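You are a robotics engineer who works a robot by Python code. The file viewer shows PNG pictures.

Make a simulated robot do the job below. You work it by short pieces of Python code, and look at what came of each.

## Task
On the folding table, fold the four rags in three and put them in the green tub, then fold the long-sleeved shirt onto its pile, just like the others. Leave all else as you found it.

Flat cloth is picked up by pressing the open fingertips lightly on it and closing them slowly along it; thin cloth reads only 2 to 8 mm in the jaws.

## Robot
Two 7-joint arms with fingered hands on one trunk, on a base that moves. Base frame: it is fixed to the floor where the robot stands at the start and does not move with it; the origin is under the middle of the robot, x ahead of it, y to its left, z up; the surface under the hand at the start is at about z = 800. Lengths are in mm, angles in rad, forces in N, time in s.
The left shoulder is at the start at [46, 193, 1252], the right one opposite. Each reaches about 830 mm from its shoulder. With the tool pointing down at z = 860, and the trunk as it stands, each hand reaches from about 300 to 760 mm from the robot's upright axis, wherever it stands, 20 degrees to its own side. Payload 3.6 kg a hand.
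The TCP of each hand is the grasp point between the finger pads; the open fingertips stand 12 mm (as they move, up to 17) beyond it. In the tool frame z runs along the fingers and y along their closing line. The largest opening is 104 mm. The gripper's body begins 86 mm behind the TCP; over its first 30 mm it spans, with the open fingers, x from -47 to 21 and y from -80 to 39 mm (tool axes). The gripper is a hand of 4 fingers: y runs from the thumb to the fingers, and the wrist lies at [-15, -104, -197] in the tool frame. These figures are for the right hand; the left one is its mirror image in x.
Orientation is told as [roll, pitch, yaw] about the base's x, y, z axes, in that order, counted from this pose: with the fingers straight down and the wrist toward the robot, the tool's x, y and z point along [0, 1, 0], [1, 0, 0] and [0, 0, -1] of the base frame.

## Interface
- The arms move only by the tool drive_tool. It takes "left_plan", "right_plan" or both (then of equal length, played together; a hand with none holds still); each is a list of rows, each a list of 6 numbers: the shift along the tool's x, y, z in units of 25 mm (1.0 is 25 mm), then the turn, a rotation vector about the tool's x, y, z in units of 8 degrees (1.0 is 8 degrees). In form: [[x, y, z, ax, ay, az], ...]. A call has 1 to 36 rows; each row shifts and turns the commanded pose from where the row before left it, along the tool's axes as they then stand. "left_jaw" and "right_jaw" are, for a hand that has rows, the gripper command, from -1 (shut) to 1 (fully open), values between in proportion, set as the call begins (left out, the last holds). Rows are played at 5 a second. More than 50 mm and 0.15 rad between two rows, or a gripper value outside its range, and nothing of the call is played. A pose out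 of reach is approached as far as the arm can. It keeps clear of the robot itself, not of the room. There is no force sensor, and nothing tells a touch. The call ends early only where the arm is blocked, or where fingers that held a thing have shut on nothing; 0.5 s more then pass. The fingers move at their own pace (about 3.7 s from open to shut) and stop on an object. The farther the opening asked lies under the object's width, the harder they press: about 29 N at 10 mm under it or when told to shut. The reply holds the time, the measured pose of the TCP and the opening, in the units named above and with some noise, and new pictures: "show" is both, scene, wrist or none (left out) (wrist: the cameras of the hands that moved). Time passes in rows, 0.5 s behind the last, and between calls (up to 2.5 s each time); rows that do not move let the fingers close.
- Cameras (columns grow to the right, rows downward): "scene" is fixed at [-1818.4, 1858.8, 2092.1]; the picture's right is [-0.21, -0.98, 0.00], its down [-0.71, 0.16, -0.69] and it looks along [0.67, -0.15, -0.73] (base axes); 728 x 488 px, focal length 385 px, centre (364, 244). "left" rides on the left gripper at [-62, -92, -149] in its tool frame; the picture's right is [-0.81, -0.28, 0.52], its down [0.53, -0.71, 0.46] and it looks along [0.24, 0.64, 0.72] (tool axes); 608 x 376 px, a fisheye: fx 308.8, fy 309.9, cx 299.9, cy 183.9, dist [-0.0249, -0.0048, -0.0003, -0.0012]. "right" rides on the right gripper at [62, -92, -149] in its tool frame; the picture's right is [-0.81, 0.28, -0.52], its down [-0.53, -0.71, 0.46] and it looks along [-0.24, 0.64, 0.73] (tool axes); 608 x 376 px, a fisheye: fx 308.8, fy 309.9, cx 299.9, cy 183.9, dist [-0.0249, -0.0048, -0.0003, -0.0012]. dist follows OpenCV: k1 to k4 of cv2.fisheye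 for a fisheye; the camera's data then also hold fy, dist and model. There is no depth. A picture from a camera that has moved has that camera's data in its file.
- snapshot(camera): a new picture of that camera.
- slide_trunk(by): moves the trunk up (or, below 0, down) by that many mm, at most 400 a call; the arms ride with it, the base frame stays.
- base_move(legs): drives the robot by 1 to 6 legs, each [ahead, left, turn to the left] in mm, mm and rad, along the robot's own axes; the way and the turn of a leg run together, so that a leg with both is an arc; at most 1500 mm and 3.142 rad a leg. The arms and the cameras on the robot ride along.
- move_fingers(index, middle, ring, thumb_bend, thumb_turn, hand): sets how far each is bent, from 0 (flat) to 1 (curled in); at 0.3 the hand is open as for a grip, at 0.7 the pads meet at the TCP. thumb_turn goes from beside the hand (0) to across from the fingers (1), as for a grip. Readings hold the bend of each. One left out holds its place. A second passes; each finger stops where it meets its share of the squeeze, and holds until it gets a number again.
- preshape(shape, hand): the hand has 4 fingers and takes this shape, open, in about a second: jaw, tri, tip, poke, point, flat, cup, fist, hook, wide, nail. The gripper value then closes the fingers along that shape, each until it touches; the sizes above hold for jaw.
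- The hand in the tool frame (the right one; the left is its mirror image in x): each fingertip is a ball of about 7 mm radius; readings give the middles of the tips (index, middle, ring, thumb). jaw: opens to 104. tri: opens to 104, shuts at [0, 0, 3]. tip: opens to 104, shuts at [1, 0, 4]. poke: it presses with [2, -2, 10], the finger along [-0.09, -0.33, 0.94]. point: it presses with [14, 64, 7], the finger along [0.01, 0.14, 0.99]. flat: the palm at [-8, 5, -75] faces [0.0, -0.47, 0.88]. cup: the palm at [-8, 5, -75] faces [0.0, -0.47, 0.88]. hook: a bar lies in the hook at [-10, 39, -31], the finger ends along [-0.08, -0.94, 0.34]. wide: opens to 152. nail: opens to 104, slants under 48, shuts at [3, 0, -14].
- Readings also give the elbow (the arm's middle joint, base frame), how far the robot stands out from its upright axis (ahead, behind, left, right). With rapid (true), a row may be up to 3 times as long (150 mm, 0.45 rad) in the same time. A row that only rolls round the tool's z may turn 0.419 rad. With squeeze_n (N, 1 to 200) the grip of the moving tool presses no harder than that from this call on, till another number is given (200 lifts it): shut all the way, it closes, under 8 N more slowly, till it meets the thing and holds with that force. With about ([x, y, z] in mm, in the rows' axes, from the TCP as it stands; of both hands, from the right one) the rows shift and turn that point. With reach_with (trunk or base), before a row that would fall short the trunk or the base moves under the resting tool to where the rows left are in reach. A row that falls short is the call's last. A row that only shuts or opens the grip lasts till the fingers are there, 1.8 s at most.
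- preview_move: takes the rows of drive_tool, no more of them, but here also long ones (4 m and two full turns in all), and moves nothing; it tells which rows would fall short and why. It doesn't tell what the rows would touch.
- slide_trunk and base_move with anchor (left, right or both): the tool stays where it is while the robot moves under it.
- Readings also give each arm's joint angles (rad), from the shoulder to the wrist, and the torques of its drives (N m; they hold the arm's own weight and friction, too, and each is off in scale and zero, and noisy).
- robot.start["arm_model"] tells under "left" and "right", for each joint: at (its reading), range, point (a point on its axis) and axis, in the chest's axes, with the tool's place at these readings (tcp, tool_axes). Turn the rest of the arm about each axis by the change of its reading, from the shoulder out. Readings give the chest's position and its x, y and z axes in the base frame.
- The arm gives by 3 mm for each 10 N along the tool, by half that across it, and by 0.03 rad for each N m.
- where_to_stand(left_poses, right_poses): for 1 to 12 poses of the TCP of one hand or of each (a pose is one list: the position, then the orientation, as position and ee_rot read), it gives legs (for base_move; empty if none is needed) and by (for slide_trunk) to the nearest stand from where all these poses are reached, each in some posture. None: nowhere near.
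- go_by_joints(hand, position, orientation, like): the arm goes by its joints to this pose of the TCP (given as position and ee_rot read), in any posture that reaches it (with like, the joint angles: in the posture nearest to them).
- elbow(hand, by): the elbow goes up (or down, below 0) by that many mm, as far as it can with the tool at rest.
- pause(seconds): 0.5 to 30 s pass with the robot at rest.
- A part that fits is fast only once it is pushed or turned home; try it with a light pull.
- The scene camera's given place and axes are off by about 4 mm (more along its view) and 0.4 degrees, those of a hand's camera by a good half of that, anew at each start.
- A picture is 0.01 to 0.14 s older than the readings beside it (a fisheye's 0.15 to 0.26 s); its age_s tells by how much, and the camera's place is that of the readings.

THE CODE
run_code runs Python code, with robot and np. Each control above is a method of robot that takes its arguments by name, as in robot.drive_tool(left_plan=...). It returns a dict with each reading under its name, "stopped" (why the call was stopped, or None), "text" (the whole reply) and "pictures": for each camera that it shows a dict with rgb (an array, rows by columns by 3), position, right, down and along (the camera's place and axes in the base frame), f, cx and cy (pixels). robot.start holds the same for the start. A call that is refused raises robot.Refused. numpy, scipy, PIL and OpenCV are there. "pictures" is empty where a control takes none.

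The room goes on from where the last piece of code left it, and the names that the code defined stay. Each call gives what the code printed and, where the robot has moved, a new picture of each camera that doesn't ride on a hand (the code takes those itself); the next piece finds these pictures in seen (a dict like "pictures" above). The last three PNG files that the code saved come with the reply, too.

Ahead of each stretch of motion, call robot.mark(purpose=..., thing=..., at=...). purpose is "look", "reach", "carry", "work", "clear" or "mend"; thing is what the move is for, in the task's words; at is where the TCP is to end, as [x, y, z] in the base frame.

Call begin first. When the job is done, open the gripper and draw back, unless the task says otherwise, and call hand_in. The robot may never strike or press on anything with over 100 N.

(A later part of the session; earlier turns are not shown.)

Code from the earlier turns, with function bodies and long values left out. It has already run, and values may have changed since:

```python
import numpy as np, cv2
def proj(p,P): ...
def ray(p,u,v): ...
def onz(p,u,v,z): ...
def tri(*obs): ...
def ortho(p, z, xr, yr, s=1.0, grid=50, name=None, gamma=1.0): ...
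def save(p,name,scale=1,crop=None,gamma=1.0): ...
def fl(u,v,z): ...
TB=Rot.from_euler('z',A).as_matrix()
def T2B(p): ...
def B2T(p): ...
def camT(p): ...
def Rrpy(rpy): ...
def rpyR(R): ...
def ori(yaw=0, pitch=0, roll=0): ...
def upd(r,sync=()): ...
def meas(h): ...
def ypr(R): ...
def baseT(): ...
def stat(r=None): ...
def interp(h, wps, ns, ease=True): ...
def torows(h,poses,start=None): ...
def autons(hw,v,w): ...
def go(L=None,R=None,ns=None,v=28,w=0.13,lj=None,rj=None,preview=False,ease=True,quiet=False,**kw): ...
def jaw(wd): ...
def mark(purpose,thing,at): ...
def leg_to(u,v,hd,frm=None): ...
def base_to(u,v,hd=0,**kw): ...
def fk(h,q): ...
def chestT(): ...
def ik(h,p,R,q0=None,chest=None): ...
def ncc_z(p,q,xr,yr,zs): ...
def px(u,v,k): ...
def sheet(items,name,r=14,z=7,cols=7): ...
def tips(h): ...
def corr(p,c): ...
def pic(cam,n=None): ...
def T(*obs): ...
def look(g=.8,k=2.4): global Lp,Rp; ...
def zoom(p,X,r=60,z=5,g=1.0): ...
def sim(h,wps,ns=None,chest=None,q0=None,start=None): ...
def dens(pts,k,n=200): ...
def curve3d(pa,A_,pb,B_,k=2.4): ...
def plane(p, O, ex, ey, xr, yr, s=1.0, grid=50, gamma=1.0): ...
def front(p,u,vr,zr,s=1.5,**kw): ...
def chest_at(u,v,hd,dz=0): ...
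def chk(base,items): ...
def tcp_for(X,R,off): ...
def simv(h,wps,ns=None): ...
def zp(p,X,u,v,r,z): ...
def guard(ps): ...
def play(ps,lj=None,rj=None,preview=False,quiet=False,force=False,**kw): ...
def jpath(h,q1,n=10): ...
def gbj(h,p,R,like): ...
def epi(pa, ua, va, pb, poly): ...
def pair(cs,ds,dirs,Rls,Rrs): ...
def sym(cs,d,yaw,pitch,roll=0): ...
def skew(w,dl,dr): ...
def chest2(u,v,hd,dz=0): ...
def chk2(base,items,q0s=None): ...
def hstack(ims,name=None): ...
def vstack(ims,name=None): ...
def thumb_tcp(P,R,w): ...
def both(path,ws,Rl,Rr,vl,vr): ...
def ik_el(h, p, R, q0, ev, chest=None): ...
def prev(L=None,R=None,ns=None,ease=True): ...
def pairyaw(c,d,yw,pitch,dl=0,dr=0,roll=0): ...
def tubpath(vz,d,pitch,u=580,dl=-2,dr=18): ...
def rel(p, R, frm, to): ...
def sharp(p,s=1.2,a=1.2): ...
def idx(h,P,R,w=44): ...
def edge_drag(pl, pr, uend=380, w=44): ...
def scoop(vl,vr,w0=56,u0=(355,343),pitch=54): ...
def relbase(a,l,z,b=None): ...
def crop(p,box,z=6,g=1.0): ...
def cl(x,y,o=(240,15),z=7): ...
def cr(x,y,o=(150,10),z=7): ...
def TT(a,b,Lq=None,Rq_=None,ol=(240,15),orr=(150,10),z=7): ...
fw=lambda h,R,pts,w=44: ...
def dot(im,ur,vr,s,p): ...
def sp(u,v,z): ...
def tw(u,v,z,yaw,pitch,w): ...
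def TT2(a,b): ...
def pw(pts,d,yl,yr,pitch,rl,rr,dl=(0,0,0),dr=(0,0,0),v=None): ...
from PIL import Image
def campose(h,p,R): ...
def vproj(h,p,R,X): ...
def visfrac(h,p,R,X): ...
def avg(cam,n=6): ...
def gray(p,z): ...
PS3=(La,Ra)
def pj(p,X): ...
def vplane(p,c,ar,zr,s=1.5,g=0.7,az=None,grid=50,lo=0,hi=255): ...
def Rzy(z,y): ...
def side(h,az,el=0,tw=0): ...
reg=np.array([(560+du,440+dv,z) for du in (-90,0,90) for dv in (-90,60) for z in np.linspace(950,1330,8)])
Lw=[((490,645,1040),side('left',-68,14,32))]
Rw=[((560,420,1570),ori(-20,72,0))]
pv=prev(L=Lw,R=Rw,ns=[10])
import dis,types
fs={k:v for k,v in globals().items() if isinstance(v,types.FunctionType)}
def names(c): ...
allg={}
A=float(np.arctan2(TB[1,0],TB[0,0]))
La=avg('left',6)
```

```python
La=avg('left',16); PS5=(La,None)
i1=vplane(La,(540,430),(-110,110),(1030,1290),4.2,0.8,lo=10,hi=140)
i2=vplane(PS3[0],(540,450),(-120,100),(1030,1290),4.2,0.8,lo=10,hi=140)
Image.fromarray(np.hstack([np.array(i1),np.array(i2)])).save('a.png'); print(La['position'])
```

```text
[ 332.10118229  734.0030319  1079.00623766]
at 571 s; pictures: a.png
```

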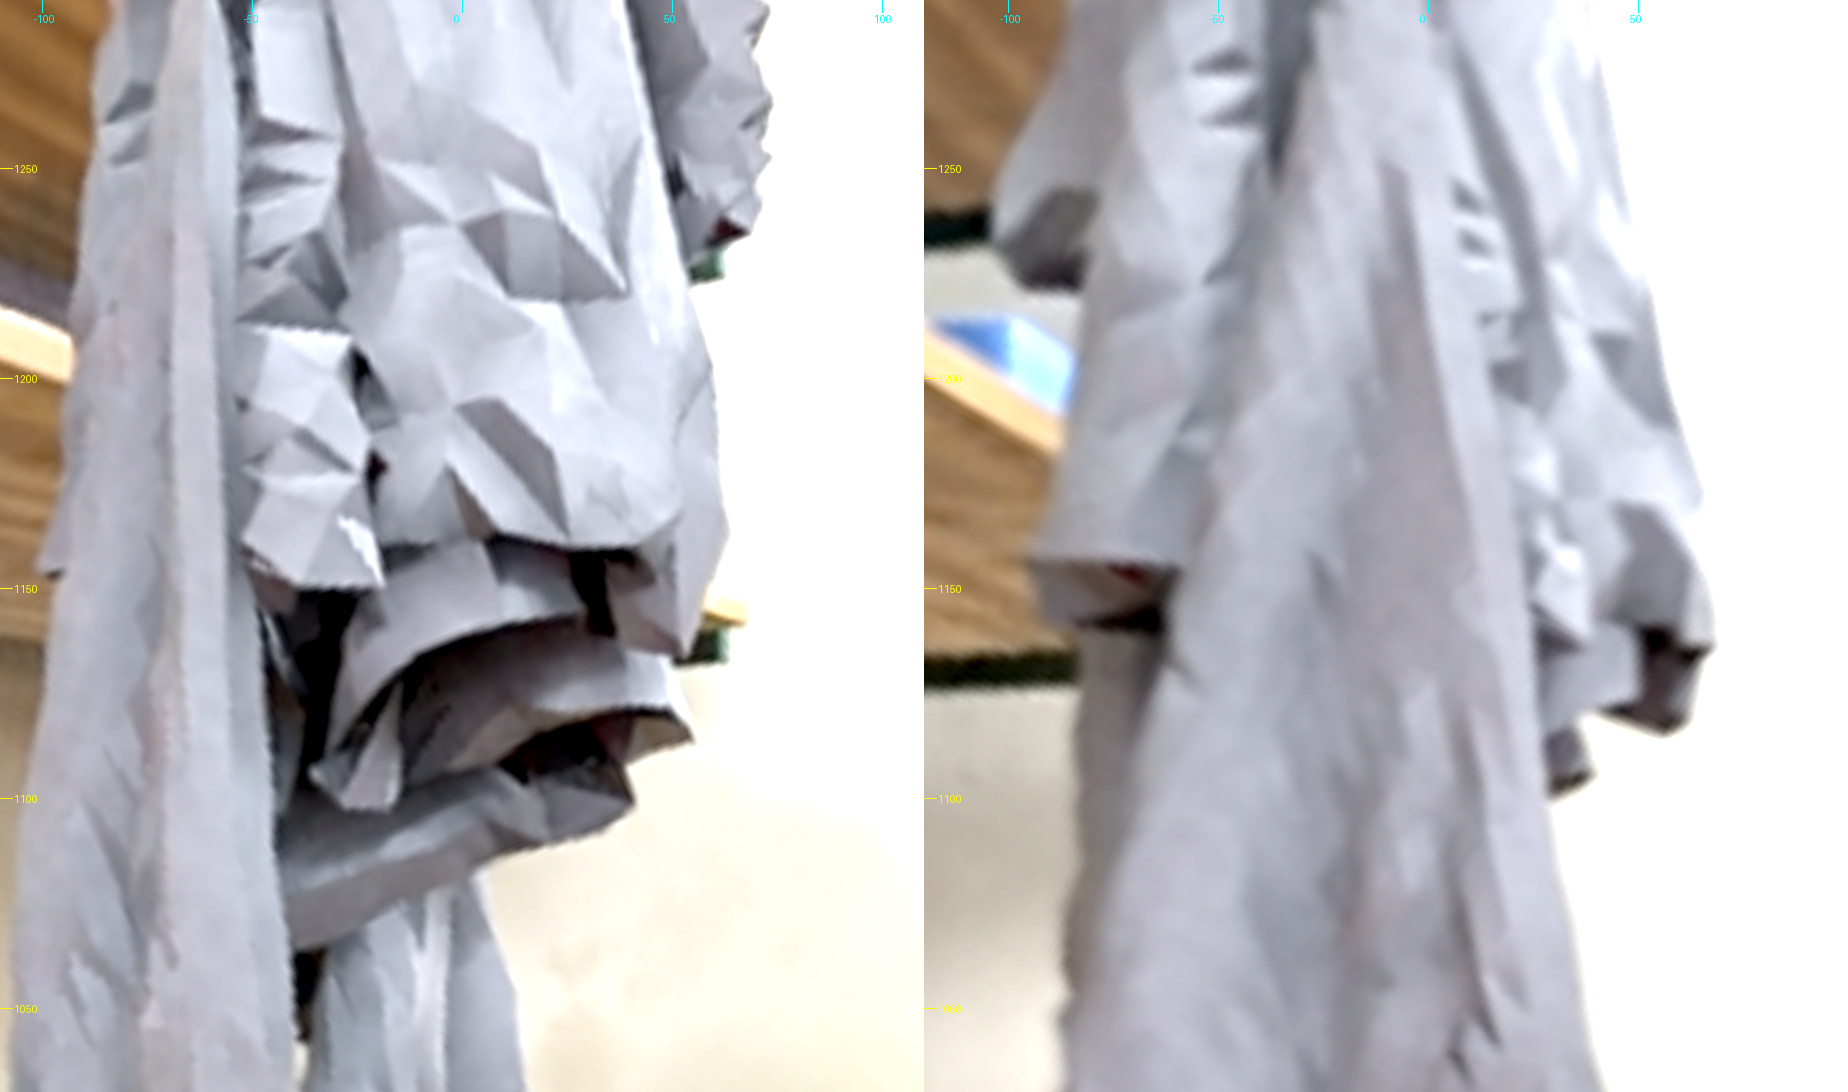

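```python
reg=np.array([(550+du,450+dv,z) for du in (-50,0,50) for dv in (-50,50) for z in np.linspace(1050,1200,4)])
res=[]
for u in (410,440):
  for v in (480,510,540):
    for z in (1030,1060,1090):
      for az in (-15,-30,-45):
        for el in (-15,0,15):
          for t in (0,20,45):
            R_=side('left',az,el,t); f=visfrac('left',(u,v,z),R_,reg)
            if f>0.95: res.append((float(round(f,2)),u,v,z,az,el,t,np.round(campose('left',(u,v,z),R_)[0]).tolist()))
res.sort(reverse=True)
for r in res[:40]: print(r)
for az,el,t in [(-30,0,20),(-30,15,20),(-40,10,25),(-15,15,30)]:
    Lw=[((440,530,1060),side('left',az,el,t))]; print(az,el,t,prev(L=Lw,ns=[7])[:200]); sim('left',Lw,[7])
```

```text
(1.0, 440, 540, 1090, -15, 15, 45, [267.0, 473.0, 1108.0])
(1.0, 440, 540, 1090, -15, 0, 45, [268.0, 473.0, 1069.0])
(1.0, 440, 540, 1090, -30, 15, 45, [256.0, 520.0, 1108.0])
(1.0, 440, 540, 1090, -30, 15, 20, [268.0, 515.0, 1154.0])
(1.0, 440, 540, 1090, -30, 0, 45, [257.0, 520.0, 1069.0])
(1.0, 440, 540, 1090, -45, 15, 0, [285.0, 565.0, 1188.0])
(1.0, 440, 540, 1060, -15, 15, 45, [267.0, 473.0, 1078.0])
(1.0, 440, 540, 1060, -15, 15, 20, [280.0, 471.0, 1124.0])
(1.0, 440, 540, 1060, -15, 0, 45, [268.0, 473.0, 1039.0])
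(1.0, 440, 540, 1060, -15, -15, 45, [278.0, 471.0, 1001.0])
(1.0, 440, 540, 1060, -30, 15, 45, [256.0, 520.0, 1078.0])
(1.0, 440, 540, 1060, -30, 15, 20, [268.0, 515.0, 1124.0])
(1.0, 440, 540, 1060, -30, 15, 0, [283.0, 524.0, 1158.0])
(1.0, 440, 540, 1060, -30, 0, 45, [257.0, 520.0, 1039.0])
(1.0, 440, 540, 1060, -30, 0, 20, [257.0, 521.0, 1087.0])
(1.0, 440, 540, 1060, -30, -15, 45, [266.0, 515.0, 1001.0])
(1.0, 440, 540, 1060, -45, 15, 20, [267.0, 561.0, 1124.0])
(1.0, 440, 540, 1060, -45, 15, 0, [285.0, 565.0, 1158.0])
(1.0, 440, 540, 1060, -45, 0, 0, [270.0, 580.0, 1122.0])
(1.0, 440, 540, 1030, -15, 15, 45, [267.0, 473.0, 1048.0])
(1.0, 440, 540, 1030, -15, 0, 45, [268.0, 473.0, 1009.0])
(1.0, 440, 540, 1030, -15, 0, 20, [268.0, 475.0, 1057.0])
(1.0, 440, 540, 1030, -15, -15, 45, [278.0, 471.0, 971.0])
(1.0, 440, 540, 1030, -30, 15, 45, [256.0, 520.0, 1048.0])
(1.0, 440, 540, 1030, -30, 15, 20, [268.0, 515.0, 1094.0])
(1.0, 440, 540, 1030, -30, 0, 45, [257.0, 520.0, 1009.0])
(1.0, 440, 540, 1030, -30, 0, 20, [257.0, 521.0, 1057.0])
(1.0, 440, 540, 1030, -30, 0, 0, [265.0, 535.0, 1092.0])
(1.0, 440, 540, 1030, -30, -15, 45, [266.0, 515.0, 971.0])
(1.0, 440, 540, 1030, -30, -15, 20, [256.0, 522.0, 1017.0])
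(1.0, 440, 540, 1030, -45, 15, 45, [257.0, 569.0, 1048.0])
(1.0, 440, 540, 1030, -45, 15, 20, [267.0, 561.0, 1094.0])
(1.0, 440, 540, 1030, -45, 15, 0, [285.0, 565.0, 1128.0])
(1.0, 440, 540, 1030, -45, 0, 20, [259.0, 569.0, 1057.0])
(1.0, 440, 540, 1030, -45, 0, 0, [270.0, 580.0, 1092.0])
(1.0, 440, 540, 1030, -45, -15, 0, [262.0, 588.0, 1051.0])
(1.0, 440, 510, 1090, -15, 15, 45, [267.0, 443.0, 1108.0])
(1.0, 440, 510, 1090, -15, 15, 20, [280.0, 441.0, 1154.0])
(1.0, 440, 510, 1090, -15, 0, 45, [268.0, 443.0, 1069.0])
(1.0, 440, 510, 1060, -15, 15, 45, [267.0, 443.0, 1078.0])
-30 0 20 every row is in reach
left fingertips at the last pose, as now bent (base frame): [[341.0, 631.0, 1077.0], [343.0, 637.0, 1061.0], [341.0, 644.0, 1046.0], [322.0, 576.0, 1049.0]]
left maxerr 0.0 q [ 0.   -0.15 -0.86  1.98 -1.95 -0.78  2.68] elbow [ 13. 741. 958.] v range 741.0 955.0 zmin 948.0 wrist [ 276.  553. 1022.]
-30 15 20 every row is in reach
left fingertips at the last pose, as now bent (base frame): [[345.0, 630.0, 1075.0], [343.0, 637.0, 1060.0], [338.0, 645.0, 1047.0], [319.0, 577.0, 1049.0]]
left maxerr 0.0 q [-0.05 -0.23 -0.88  2.13 -1.58 -0.79  2.08] elbow [ -0. 717. 969.] v range 717.0 968.0 zmin 946.0 wrist [ 272.  555. 1063.]
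-40 10 25 every row is in reach
left fingertips at the last pose, as now bent (base frame): [[348.0, 626.0, 1078.0], [349.0, 633.0, 1063.0], [347.0, 643.0, 1050.0], [315.0, 579.0, 1046.0]]
left maxerr 0.0 q [-0.1  -0.17 -0.73  2.17 -1.51 -0.43  2.11] elbow [-14. 738. 968.] v range 738.0 970.0 zmin 947.0 wrist [ 281.  587. 1044.]
-15 15 30 every row is in reach
left fingertips at the last pose, as now bent (base frame): [[340.0, 630.0, 1080.0], [336.0, 639.0, 1066.0], [330.0, 648.0, 1054.0], [325.0, 577.0, 1044.0]]
left maxerr 0.0 q [ 0.   -0.29 -0.94  1.94 -1.91 -1.01  2.2 ] elbow [ 16. 696. 972.] v range 696.0 960.0 zmin 947.0 wrist [ 271.  519. 1053.]
at 571 s; pictures: scene
```

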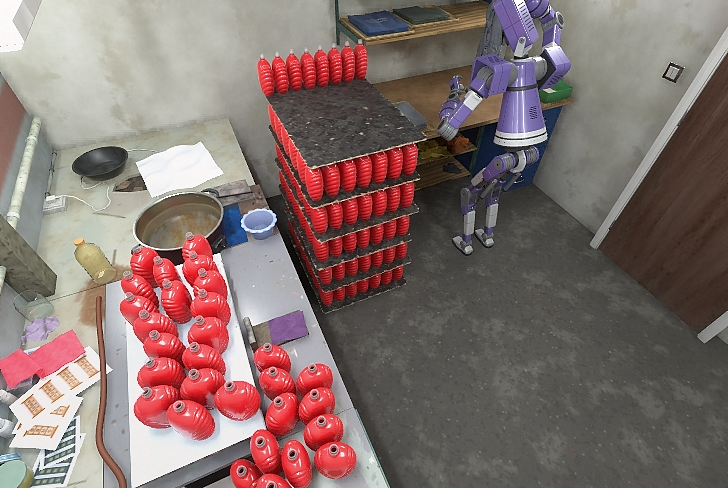

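```python
chk2((-60,480,0,0),[('right',(560,420,1570),ori(-20,72,0)),('left',(450,505,1060),side('left',-35,8,22)),('left',(545,450,1110),side('left',-35,8,10))])
print(visfrac('left',(450,505,1060),side('left',-35,8,22),reg))
mark('reach','long-sleeved shirt',(450,505,1060))
base_to(-60,480,0,anchor='right')
Lw=[((450,505,1060),side('left',-35,8,22))]
pv=prev(L=Lw,ns=[6]); print(pv[:200]); sim('left',Lw,[6])
if pv.startswith('every'):
    go(L=Lw,ns=[6],lj=jaw(40))
    La=avg('left',10); PS6=(La,None)
    save(La,'l.png',2.4,gamma=0.8)
    vplane(La,(540,430),(-130,130),(1000,1290),3.8,0.8,lo=10,hi=140).save('a.png')
```

```text
base (-60, 480, 0, 0)
   right (560, 420, 1570) [-20.  72.   0.] err 0.0 q [ 2.34  0.24 -1.25  1.39  0.05 -1.51  1.1 ] elb [ 260.  243. 1393.] wr [ 397.  463. 1549.]
   left (450, 505, 1060) [ 51.8  21.8 -81.4] err 0.0 q [ 0.26  0.02 -0.46  2.08 -1.   -0.53  2.04] elb [-14. 666. 940.] wr [ 286.  546. 1041.]
   left (545, 450, 1110) [ 53.6   9.9 -81.9] err 0.0 q [ 0.62 -0.21 -0.45  1.8  -0.81 -0.74  1.95] elb [ 94. 596. 971.] wr [ 379.  484. 1104.]
0.9583333333333334
left [ 377.8  511.1 1040.1] ypr [ 13.8  30.8 -73.7] err [0. 0. 0.] w 49.4 elbow [ -1. 854. 998.] q [ 0.32  0.66 -0.52  2.16 -0.49 -0.11  2.01]
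right [ 557.7  422.7 1569. ] ypr [-20.3  72.1   0.5] err [0. 0. 0.] w 0.0 elbow [ 261.  244. 1391.] q [ 2.34  0.24 -1.24  1.4   0.04 -1.52  1.1 ]
t 575.1 base [-6.0417e+01  4.7950e+02  7.0000e-03] chest [ -37.  481. 1260.]
every row is in reach
left fingertips at the last pose, as now bent (base frame): [[359.0, 606.0, 1077.0], [359.0, 612.0, 1061.0], [357.0, 621.0, 1048.0], [331.0, 555.0, 1048.0]]
left maxerr 0.0 q [ 0.24 -0.04 -0.42  2.07 -0.96 -0.47  1.96] elbow [-23. 648. 941.] v range 648.0 829.0 zmin 940.0 wrist [ 286.  546. 1041.]
left [ 449.1  505.1 1060.2] ypr [ 51.8  21.7 -81.3] err [-0.9  0.1  0.2] w 41.3 elbow [-17. 663. 940.] q [ 0.26  0.01 -0.46  2.08 -0.99 -0.52  2.03]
right [ 557.1  421.9 1569.4] ypr [-20.4  72.1   0.6] err [-0.7 -0.8  0.4] w 0.0 elbow [ 261.  244. 1391.] q [ 2.34  0.24 -1.24  1.4   0.04 -1.52  1.1 ]
t 577.0 base [-6.05350e+01  4.79421e+02  7.00000e-03] chest [ -37.  481. 1259.]
at 578 s; pictures: scene, l.png, a.png
```

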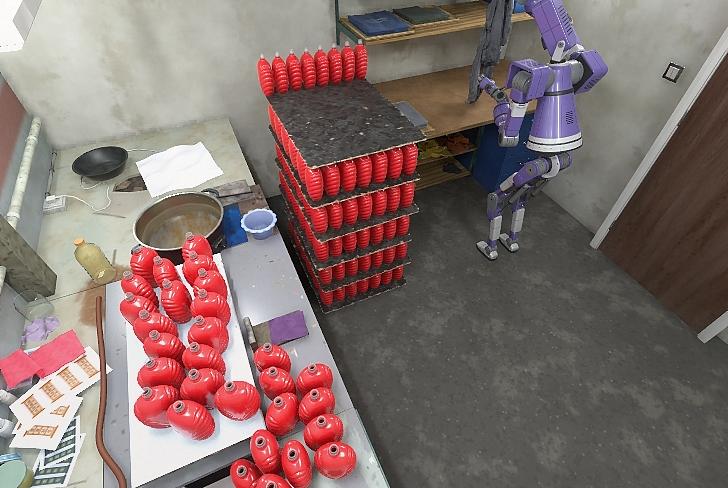

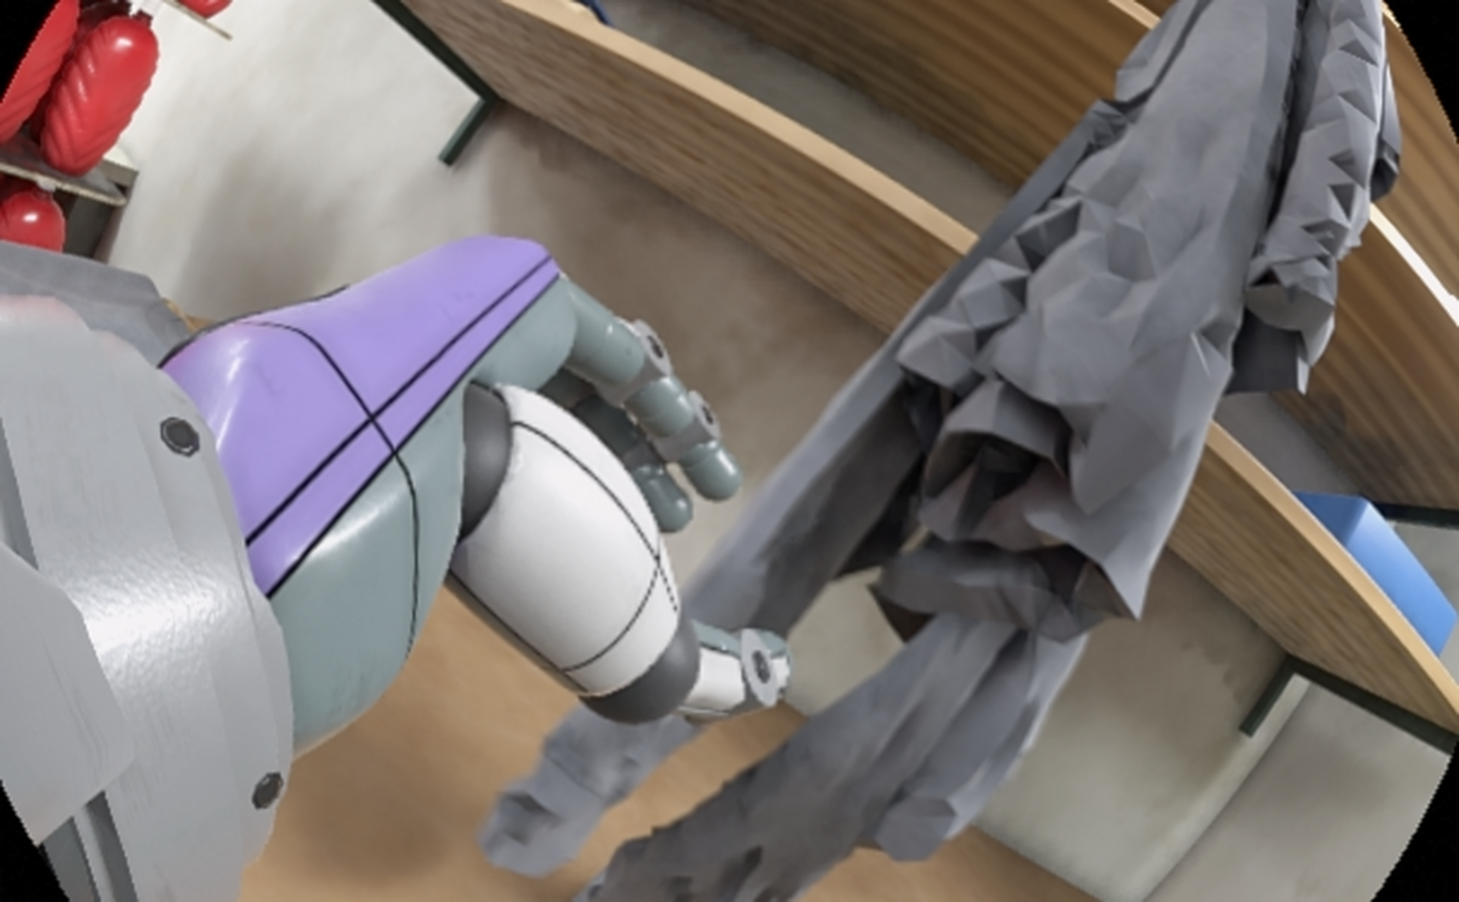

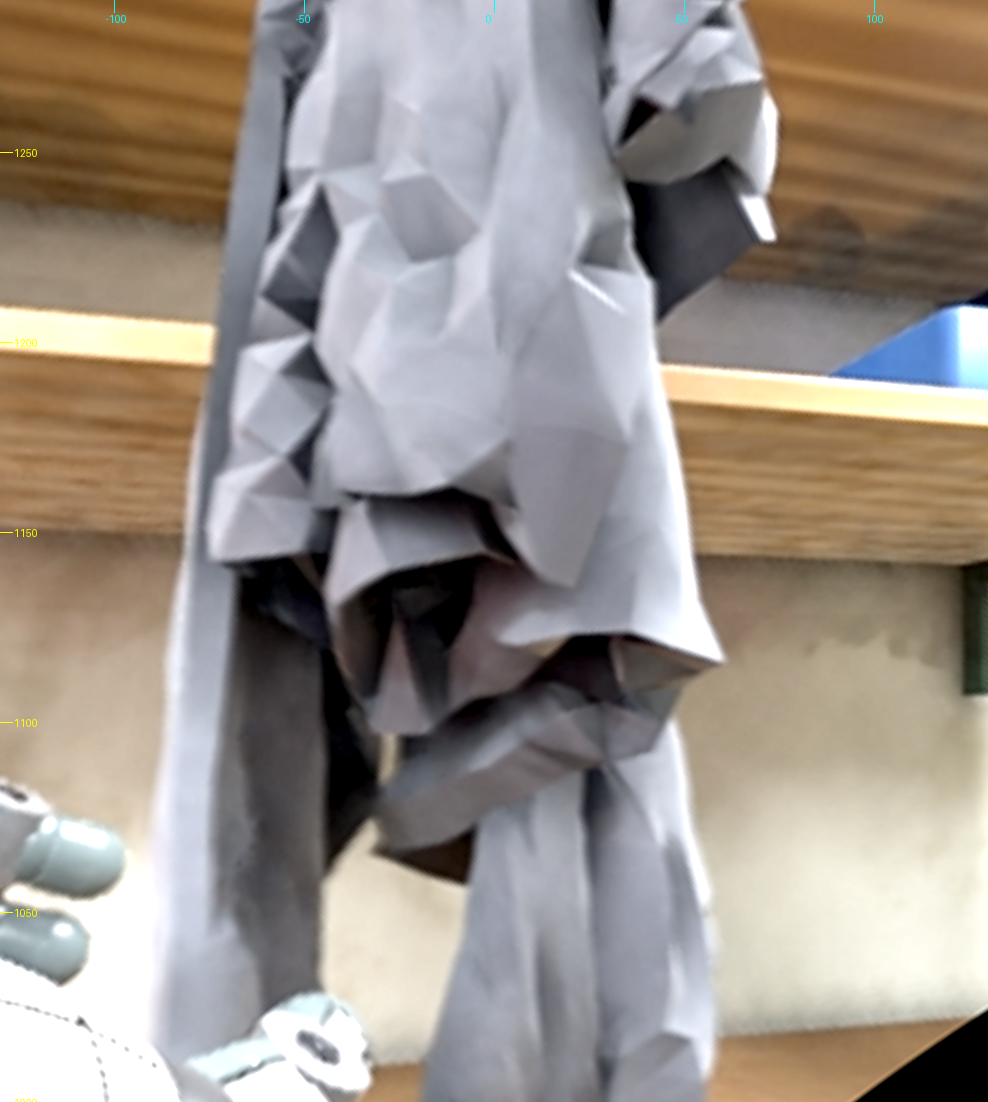

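```python
p5,p6=PS5[0],PS6[0]
print('hem tip',T((p5,1215,542,2.4),(p6,1138,618,2.4)))
print('V tip',T((p5,1068,515,2.4),(p6,935,530,2.4)))
print('low band',T((p5,1003,567,2.4),(p6,872,590,2.4)))
print('sleeve corner',T((p5,1030,745,2.4),(p6,915,858,2.4)))
print('facet corner',T((p5,1112,414,2.4),(p6,955,385,2.4)))
ims=[np.array(vplane(p,(580,420),(-170,170),(790,1200),2.4,0.8,lo=10,hi=150)) for p in (p5,p6)]
Image.fromarray(np.hstack(ims)).save('a.png')
sc=avg('scene',8); vplane(sc,(580,420),(-200,200),(760,1450),1.5,0.9,lo=20,hi=170).save('b.png')
print(p5['position'],p6['position'],sc['position'])
```

```text
hem tip (array([ 503.7,  382.6, 1116.1]), [0.7, 0.7])
V tip (array([ 549.4,  452.6, 1097.4]), [0.4, 0.4])
low band (array([ 571.3,  455.8, 1062.1]), [0.3, 0.3])
sleeve corner (array([568.8, 361. , 972.7]), [1.6, 1.6])
facet corner (array([ 526.6,  479.2, 1142.7]), [0.6, 0.6])
[ 332.10118229  734.0030319  1079.00623766] [ 268.87141474  495.81033416 1103.04756259] [-1419.90045631  2178.4984179   2092.08178646]
at 578 s; pictures: a.png, b.png
```

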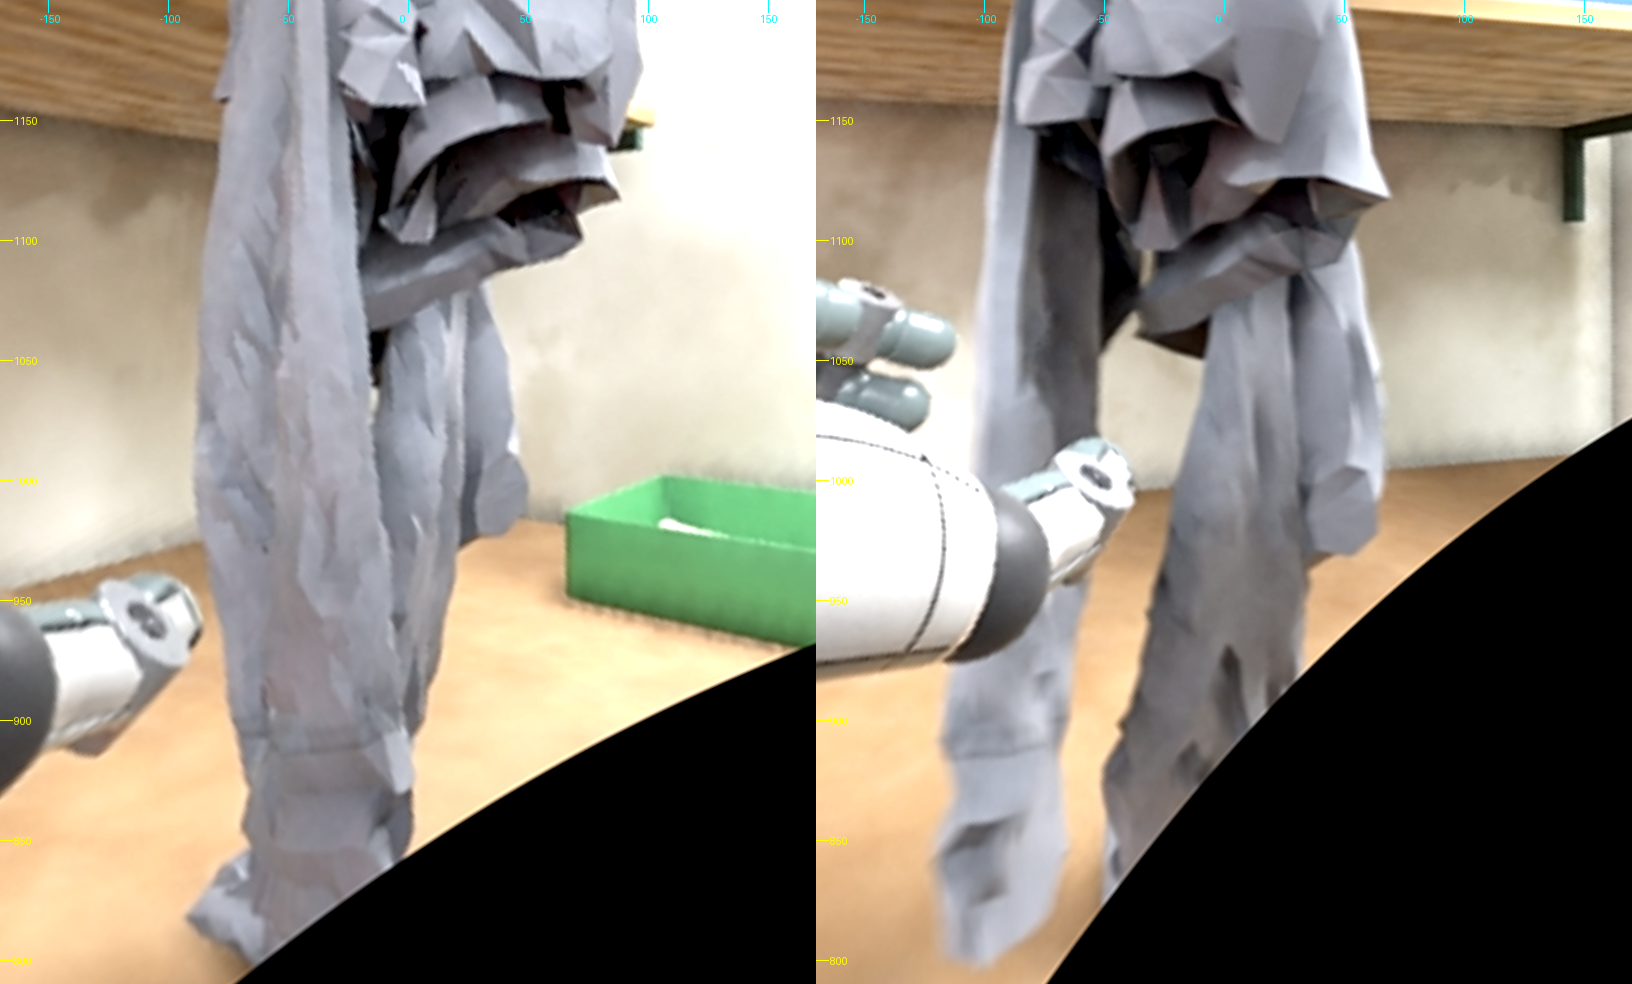

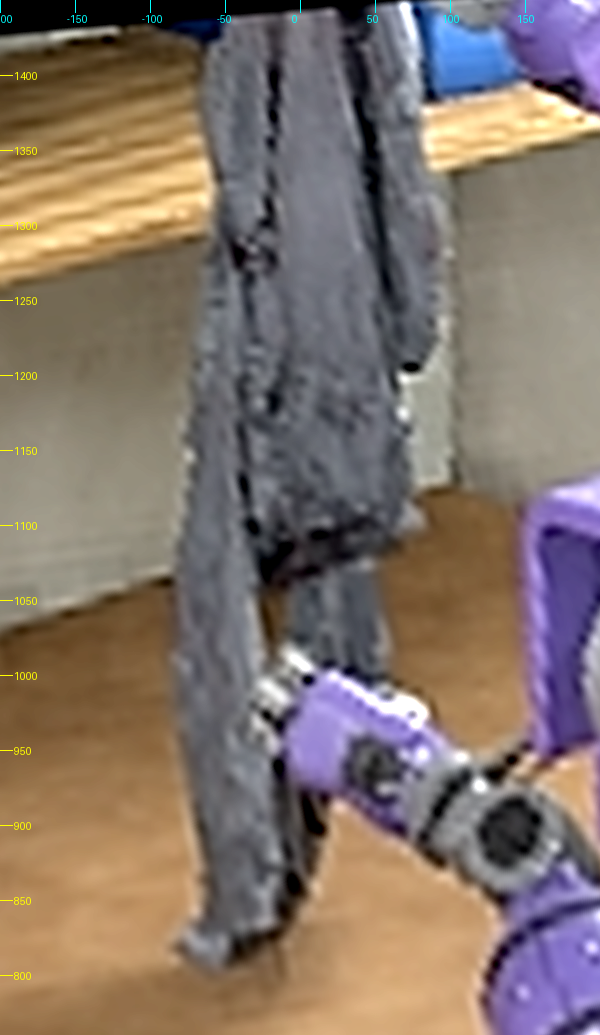

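```python
Rg=side('left',-25,-3,8)
Lw=[((505,474,1098),Rg),((552,452,1107),Rg)]
print(prev(L=Lw,ns=[3,4])[:200]); sim('left',Lw,[3,4])
mark('reach','long-sleeved shirt',(552,452,1107))
go(L=Lw,ns=[3,4])
La=avg('left',4); save(La,'l.png',2.4,gamma=0.65)
```

```text
every row is in reach
left fingertips at the last pose, as now bent (base frame): [[462.0, 576.0, 1117.0], [462.0, 578.0, 1100.0], [461.0, 581.0, 1084.0], [449.0, 524.0, 1104.0]]
left maxerr 0.0 q [ 0.58 -0.38 -0.39  1.6  -1.47 -0.62  2.54] elbow [ 77. 549. 982.] v range 549.0 623.0 zmin 944.0 wrist [ 385.  454. 1074.]
left [ 552.1  451.6 1107.3] ypr [ 65.3   8.  -93.1] err [ 0.1 -0.4  0.3] w 41.3 elbow [159. 664. 996.] q [ 0.88  0.04 -0.89  1.6  -1.09 -1.14  2.75]
right [ 557.2  422.3 1569.2] ypr [-20.3  72.1   0.5] err [-0.5 -0.4  0.2] w 0.0 elbow [ 261.  244. 1391.] q [ 2.34  0.24 -1.24  1.4   0.04 -1.52  1.1 ]
t 580.8 base [-6.05150e+01  4.79519e+02  7.00000e-03] chest [ -37.  481. 1260.]
at 581 s; pictures: scene, l.png
```

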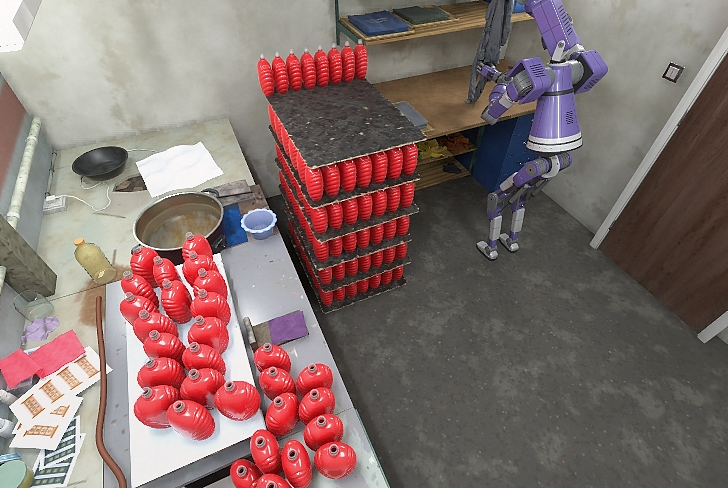

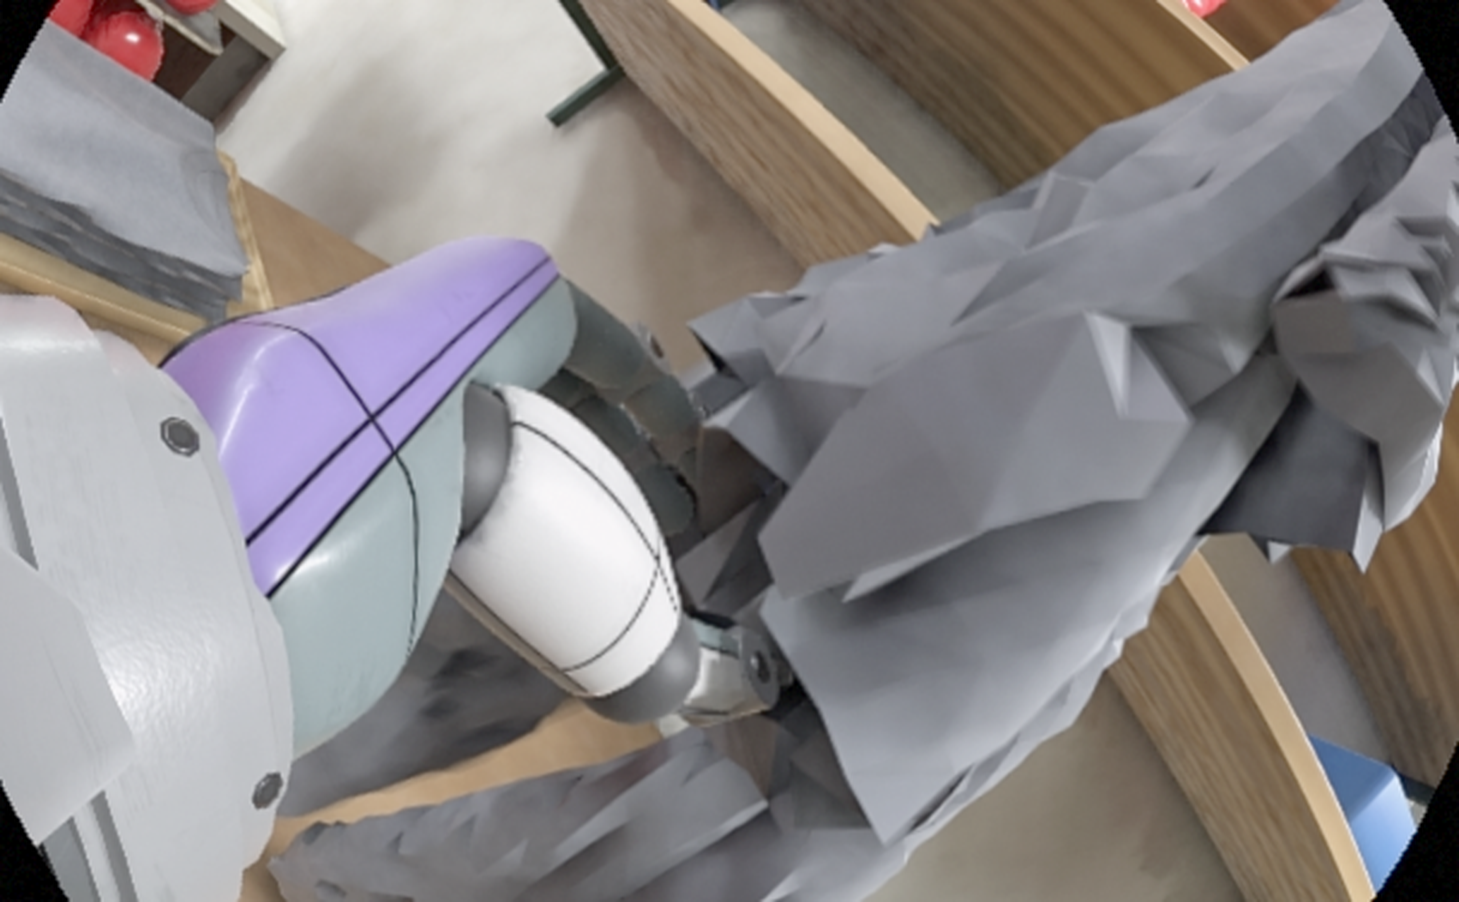

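```python
go(L=[((555,451,1110),Rg)],ns=[7],lj=-1,squeeze_n=20,ease=False,quiet=True)
Lw=[((550,490,1200),side('left',-30,8,25)),((550,520,1330),side('left',-30,20,50))]
Rw=[((560,260,1440),ori(-8,65,0)),((560,200,1230),ori(10,48,0))]
pv=prev(L=Lw,R=Rw,ns=[7,7]); print(pv[:100]); sim('left',Lw,[7,7]); sim('right',Rw,[7,7])
if pv.startswith('every'):
    mark('work','long-sleeved shirt',(550,520,1330))
    go(L=Lw,R=Rw,ns=[7,7]); look()
```

```text
every row is in reach
left fingertips at the last pose, as now bent (base frame): [[444.0, 613.0, 13
left maxerr 0.0 q [ 1.47  0.48 -0.83  2.01 -0.09 -1.17  1.62] elbow [ 247.  801. 1149.] v range 670.0 801.0 zmin 999.0 wrist [ 389.  573. 1322.]
right maxerr 0.0 q [ 1.76  1.27 -1.29  1.92  0.44 -0.52  1.12] elbow [ 1.040e+02 -1.000e+00  1.243e+03] v range -1.0 232.0 zmin 1240.0 wrist [ 403.  157. 1279.]
left [ 549.8  520.  1330.1] ypr [ 38.1  46.  -60.4] err [-0.2  0.   0.1] w 0.0 elbow [ 247.  797. 1145.] q [ 1.45  0.47 -0.81  2.01 -0.09 -1.18  1.6 ]
right [ 559.8  200.1 1230.1] ypr [ 9.9 48.2  0.1] err [-0.2  0.1  0.1] w 0.0 elbow [ 104.   -0. 1241.] q [ 1.73  1.27 -1.26  1.92  0.44 -0.52  1.11]
t 590.7 base [-6.05150e+01  4.79519e+02  7.00000e-03] chest [ -37.  481. 1259.]
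at 591 s; pictures: scene, l.png, r.png
```

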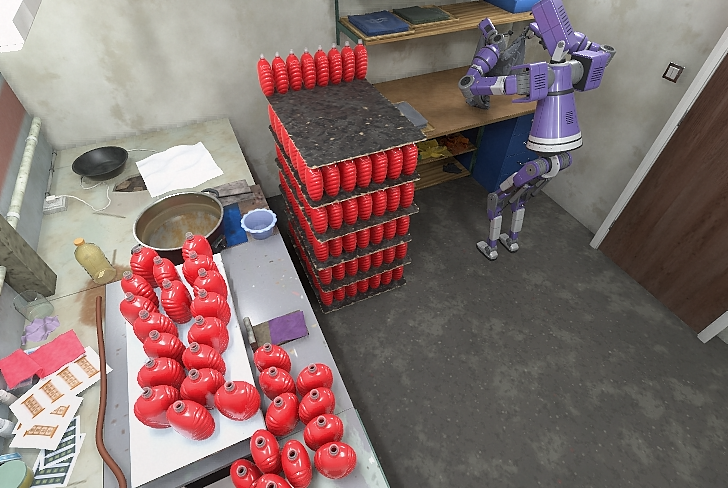

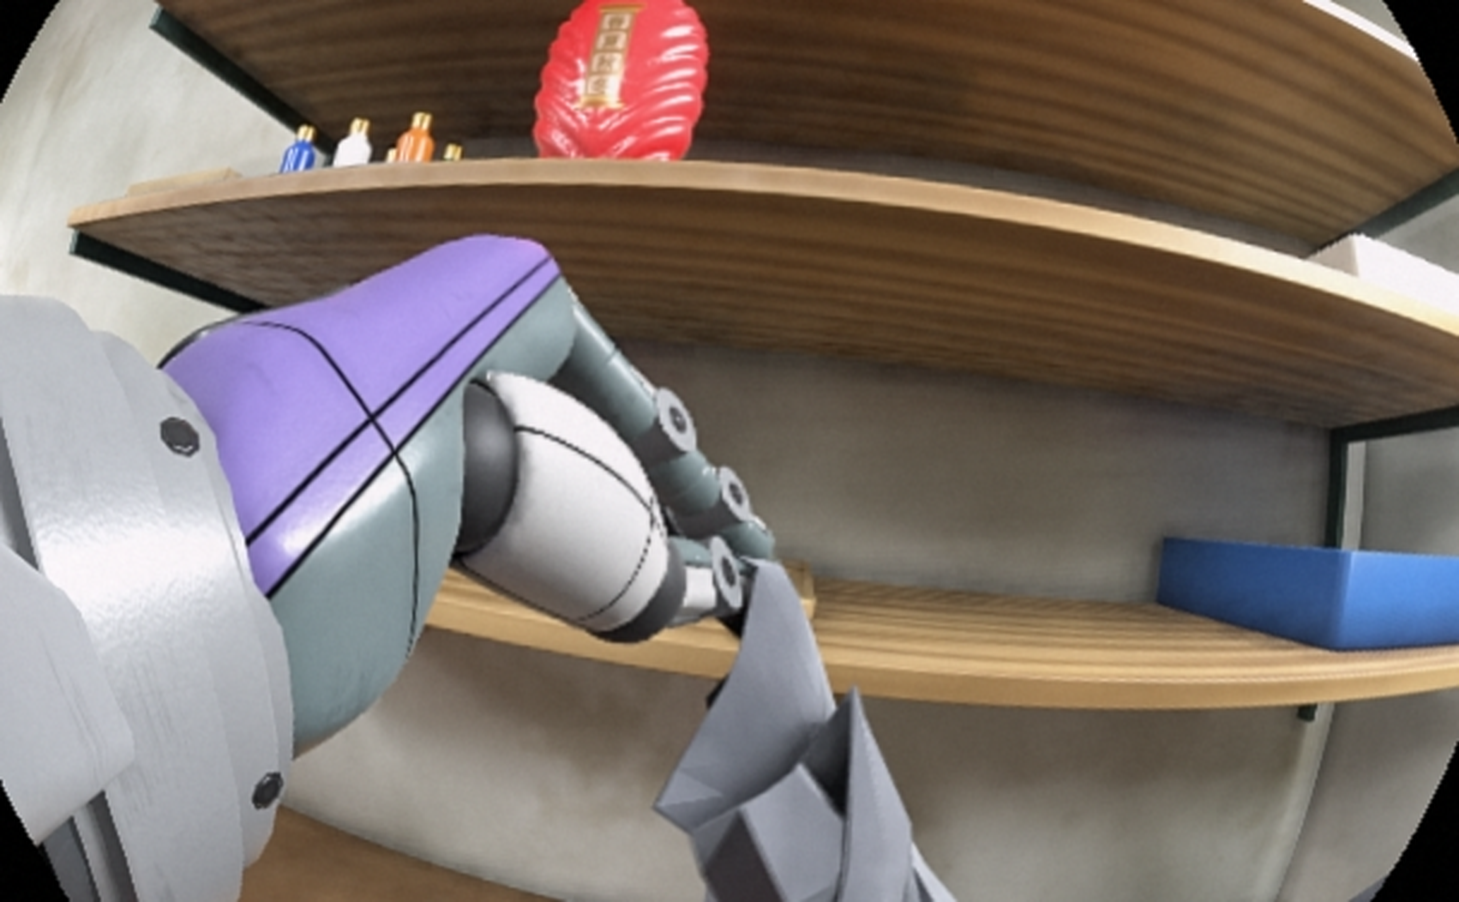

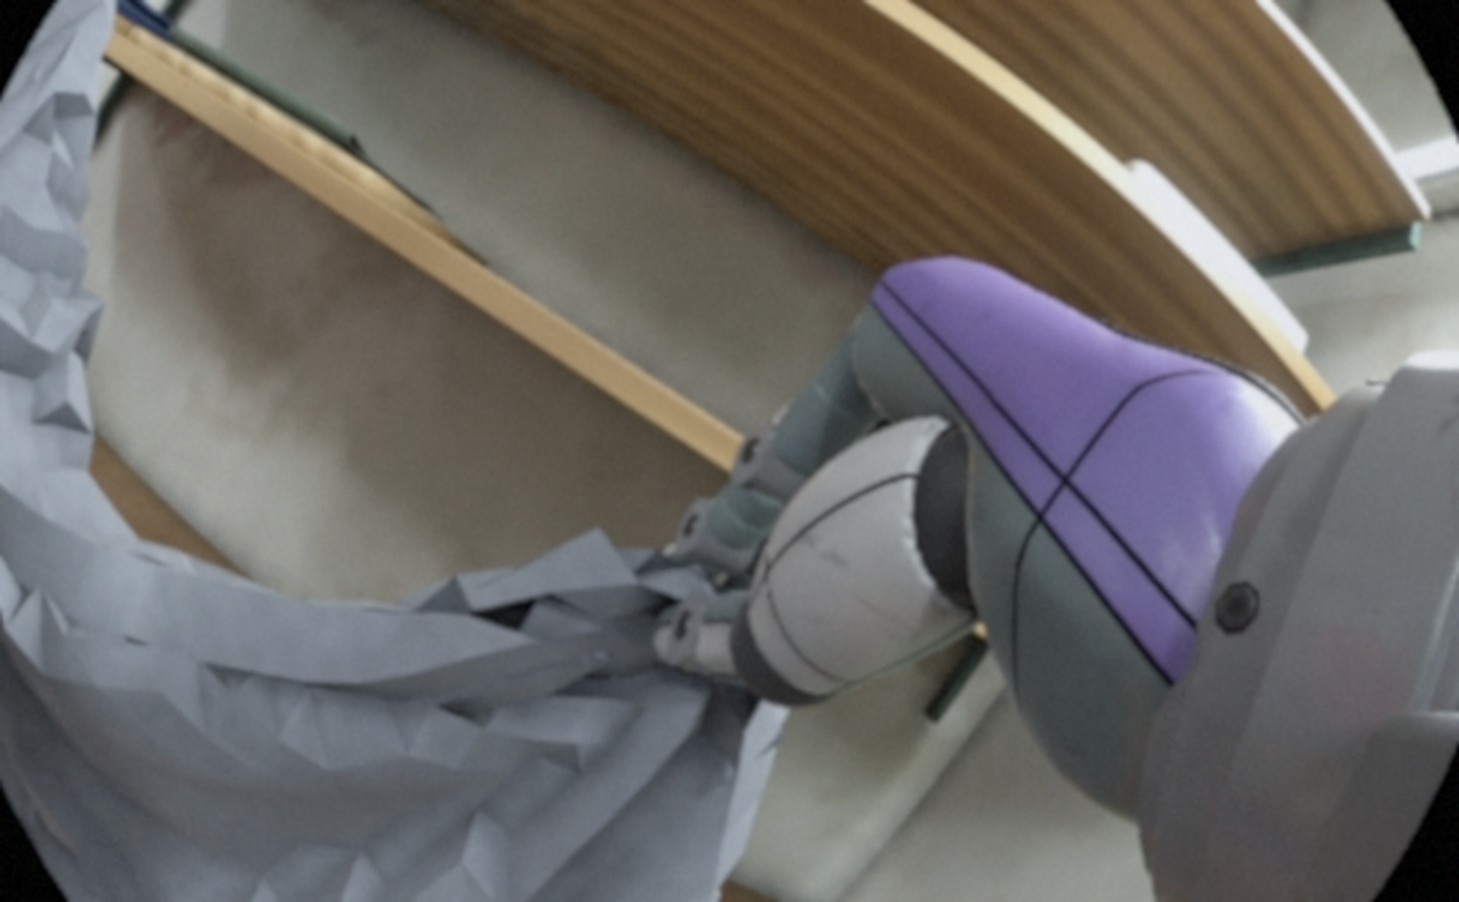

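```python
Lw=[((550,530,1480),side('left',-25,22,60))]
Rw=[((560,350,1130),ori(20,35,0))]
pv=prev(L=Lw,R=Rw,ns=[7]); print(pv[:100]); sim('left',Lw,[7]); sim('right',Rw,[7])
reg=np.array([(550+du,530+dv,z) for du in (-80,80) for dv in (-80,80) for z in np.linspace(1000,1490,8)])
res=[]
for u in (420,460,500):
  for v in (220,270,320):
    for z in (1150,1200,1250):
      for az in (30,45,60,75):
        for el in (0,15,30):
          for t in (0,20,45,70):
            R_=side('right',az,el,t); f=visfrac('right',(u,v,z),R_,reg)
            if f>0.96: res.append((float(round(f,2)),u,v,z,az,el,t,np.round(campose('right',(u,v,z),R_)[0]).tolist()))
res.sort(reverse=True)
for r in res[:30]: print(r)
if pv.startswith('every'):
    go(L=Lw,R=Rw,ns=[7]); look()
```

```text
every row is in reach
left fingertips at the last pose, as now bent (base frame): [[442.0, 622.0, 14
left maxerr 0.0 q [ 1.86  0.42 -0.77  1.79  0.22 -1.24  1.31] elbow [ 273.  784. 1260.] v range 784.0 799.0 zmin 1152.0 wrist [ 388.  581. 1473.]
right maxerr 0.0 q [ 1.7   0.95 -1.38  1.9   0.49 -0.7   1.06] elbow [ 186.   52. 1217.] v range 1.0 52.0 zmin 1215.0 wrist [ 428.  286. 1215.]
(1.0, 500, 220, 1250, 75, 30, 70, [371.0, 87.0, 1268.0])
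(1.0, 500, 220, 1150, 75, 15, 70, [372.0, 88.0, 1126.0])
(1.0, 460, 220, 1250, 60, 30, 70, [301.0, 125.0, 1268.0])
(1.0, 460, 220, 1150, 75, 15, 70, [332.0, 88.0, 1126.0])
(1.0, 460, 220, 1150, 75, 15, 20, [321.0, 116.0, 1214.0])
(1.0, 460, 220, 1150, 60, 15, 70, [302.0, 126.0, 1126.0])
(1.0, 420, 270, 1150, 60, 15, 70, [262.0, 176.0, 1126.0])
(1.0, 420, 220, 1250, 75, 30, 45, [279.0, 113.0, 1306.0])
(1.0, 420, 220, 1250, 75, 30, 20, [286.0, 136.0, 1348.0])
(1.0, 420, 220, 1250, 60, 30, 70, [261.0, 125.0, 1268.0])
(1.0, 420, 220, 1200, 75, 15, 20, [281.0, 116.0, 1264.0])
(1.0, 420, 220, 1150, 75, 15, 45, [276.0, 104.0, 1168.0])
(1.0, 420, 220, 1150, 75, 15, 20, [281.0, 116.0, 1214.0])
(1.0, 420, 220, 1150, 60, 15, 70, [262.0, 126.0, 1126.0])
(1.0, 420, 220, 1150, 45, 15, 70, [243.0, 170.0, 1126.0])
(0.97, 500, 270, 1200, 75, 30, 70, [371.0, 137.0, 1218.0])
(0.97, 500, 270, 1150, 75, 15, 70, [372.0, 138.0, 1126.0])
(0.97, 500, 220, 1250, 75, 30, 45, [359.0, 113.0, 1306.0])
(0.97, 500, 220, 1250, 60, 30, 70, [341.0, 125.0, 1268.0])
(0.97, 500, 220, 1200, 75, 30, 70, [371.0, 87.0, 1218.0])
(0.97, 500, 220, 1150, 75, 15, 45, [356.0, 104.0, 1168.0])
(0.97, 500, 220, 1150, 60, 15, 70, [342.0, 126.0, 1126.0])
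(0.97, 460, 270, 1250, 75, 30, 20, [326.0, 186.0, 1348.0])
(0.97, 460, 270, 1150, 75, 15, 20, [321.0, 166.0, 1214.0])
(0.97, 460, 220, 1250, 75, 30, 70, [331.0, 87.0, 1268.0])
(0.97, 460, 220, 1250, 75, 30, 45, [319.0, 113.0, 1306.0])
(0.97, 460, 220, 1250, 75, 30, 20, [326.0, 136.0, 1348.0])
(0.97, 460, 220, 1250, 60, 30, 45, [296.0, 154.0, 1306.0])
(0.97, 460, 220, 1200, 75, 30, 70, [331.0, 87.0, 1218.0])
(0.97, 460, 220, 1200, 75, 30, 45, [319.0, 113.0, 1256.0])
left [ 550.3  530.  1479.4] ypr [ 31.9  53.1 -51.1] err [ 0.3  0.  -0.6] w 0.0 elbow [ 273.  785. 1261.] q [ 1.87  0.42 -0.78  1.79  0.23 -1.24  1.32]
right [ 559.6  349.7 1130.7] ypr [20.2 35.  -0.1] err [-0.4 -0.3  0.7] w 0.0 elbow [ 186.   52. 1218.] q [ 1.71  0.96 -1.38  1.91  0.49 -0.69  1.06]
t 595.0 base [-6.05150e+01  4.79519e+02  7.00000e-03] chest [ -37.  481. 1258.]
at 595 s; pictures: scene, l.png, r.png
```

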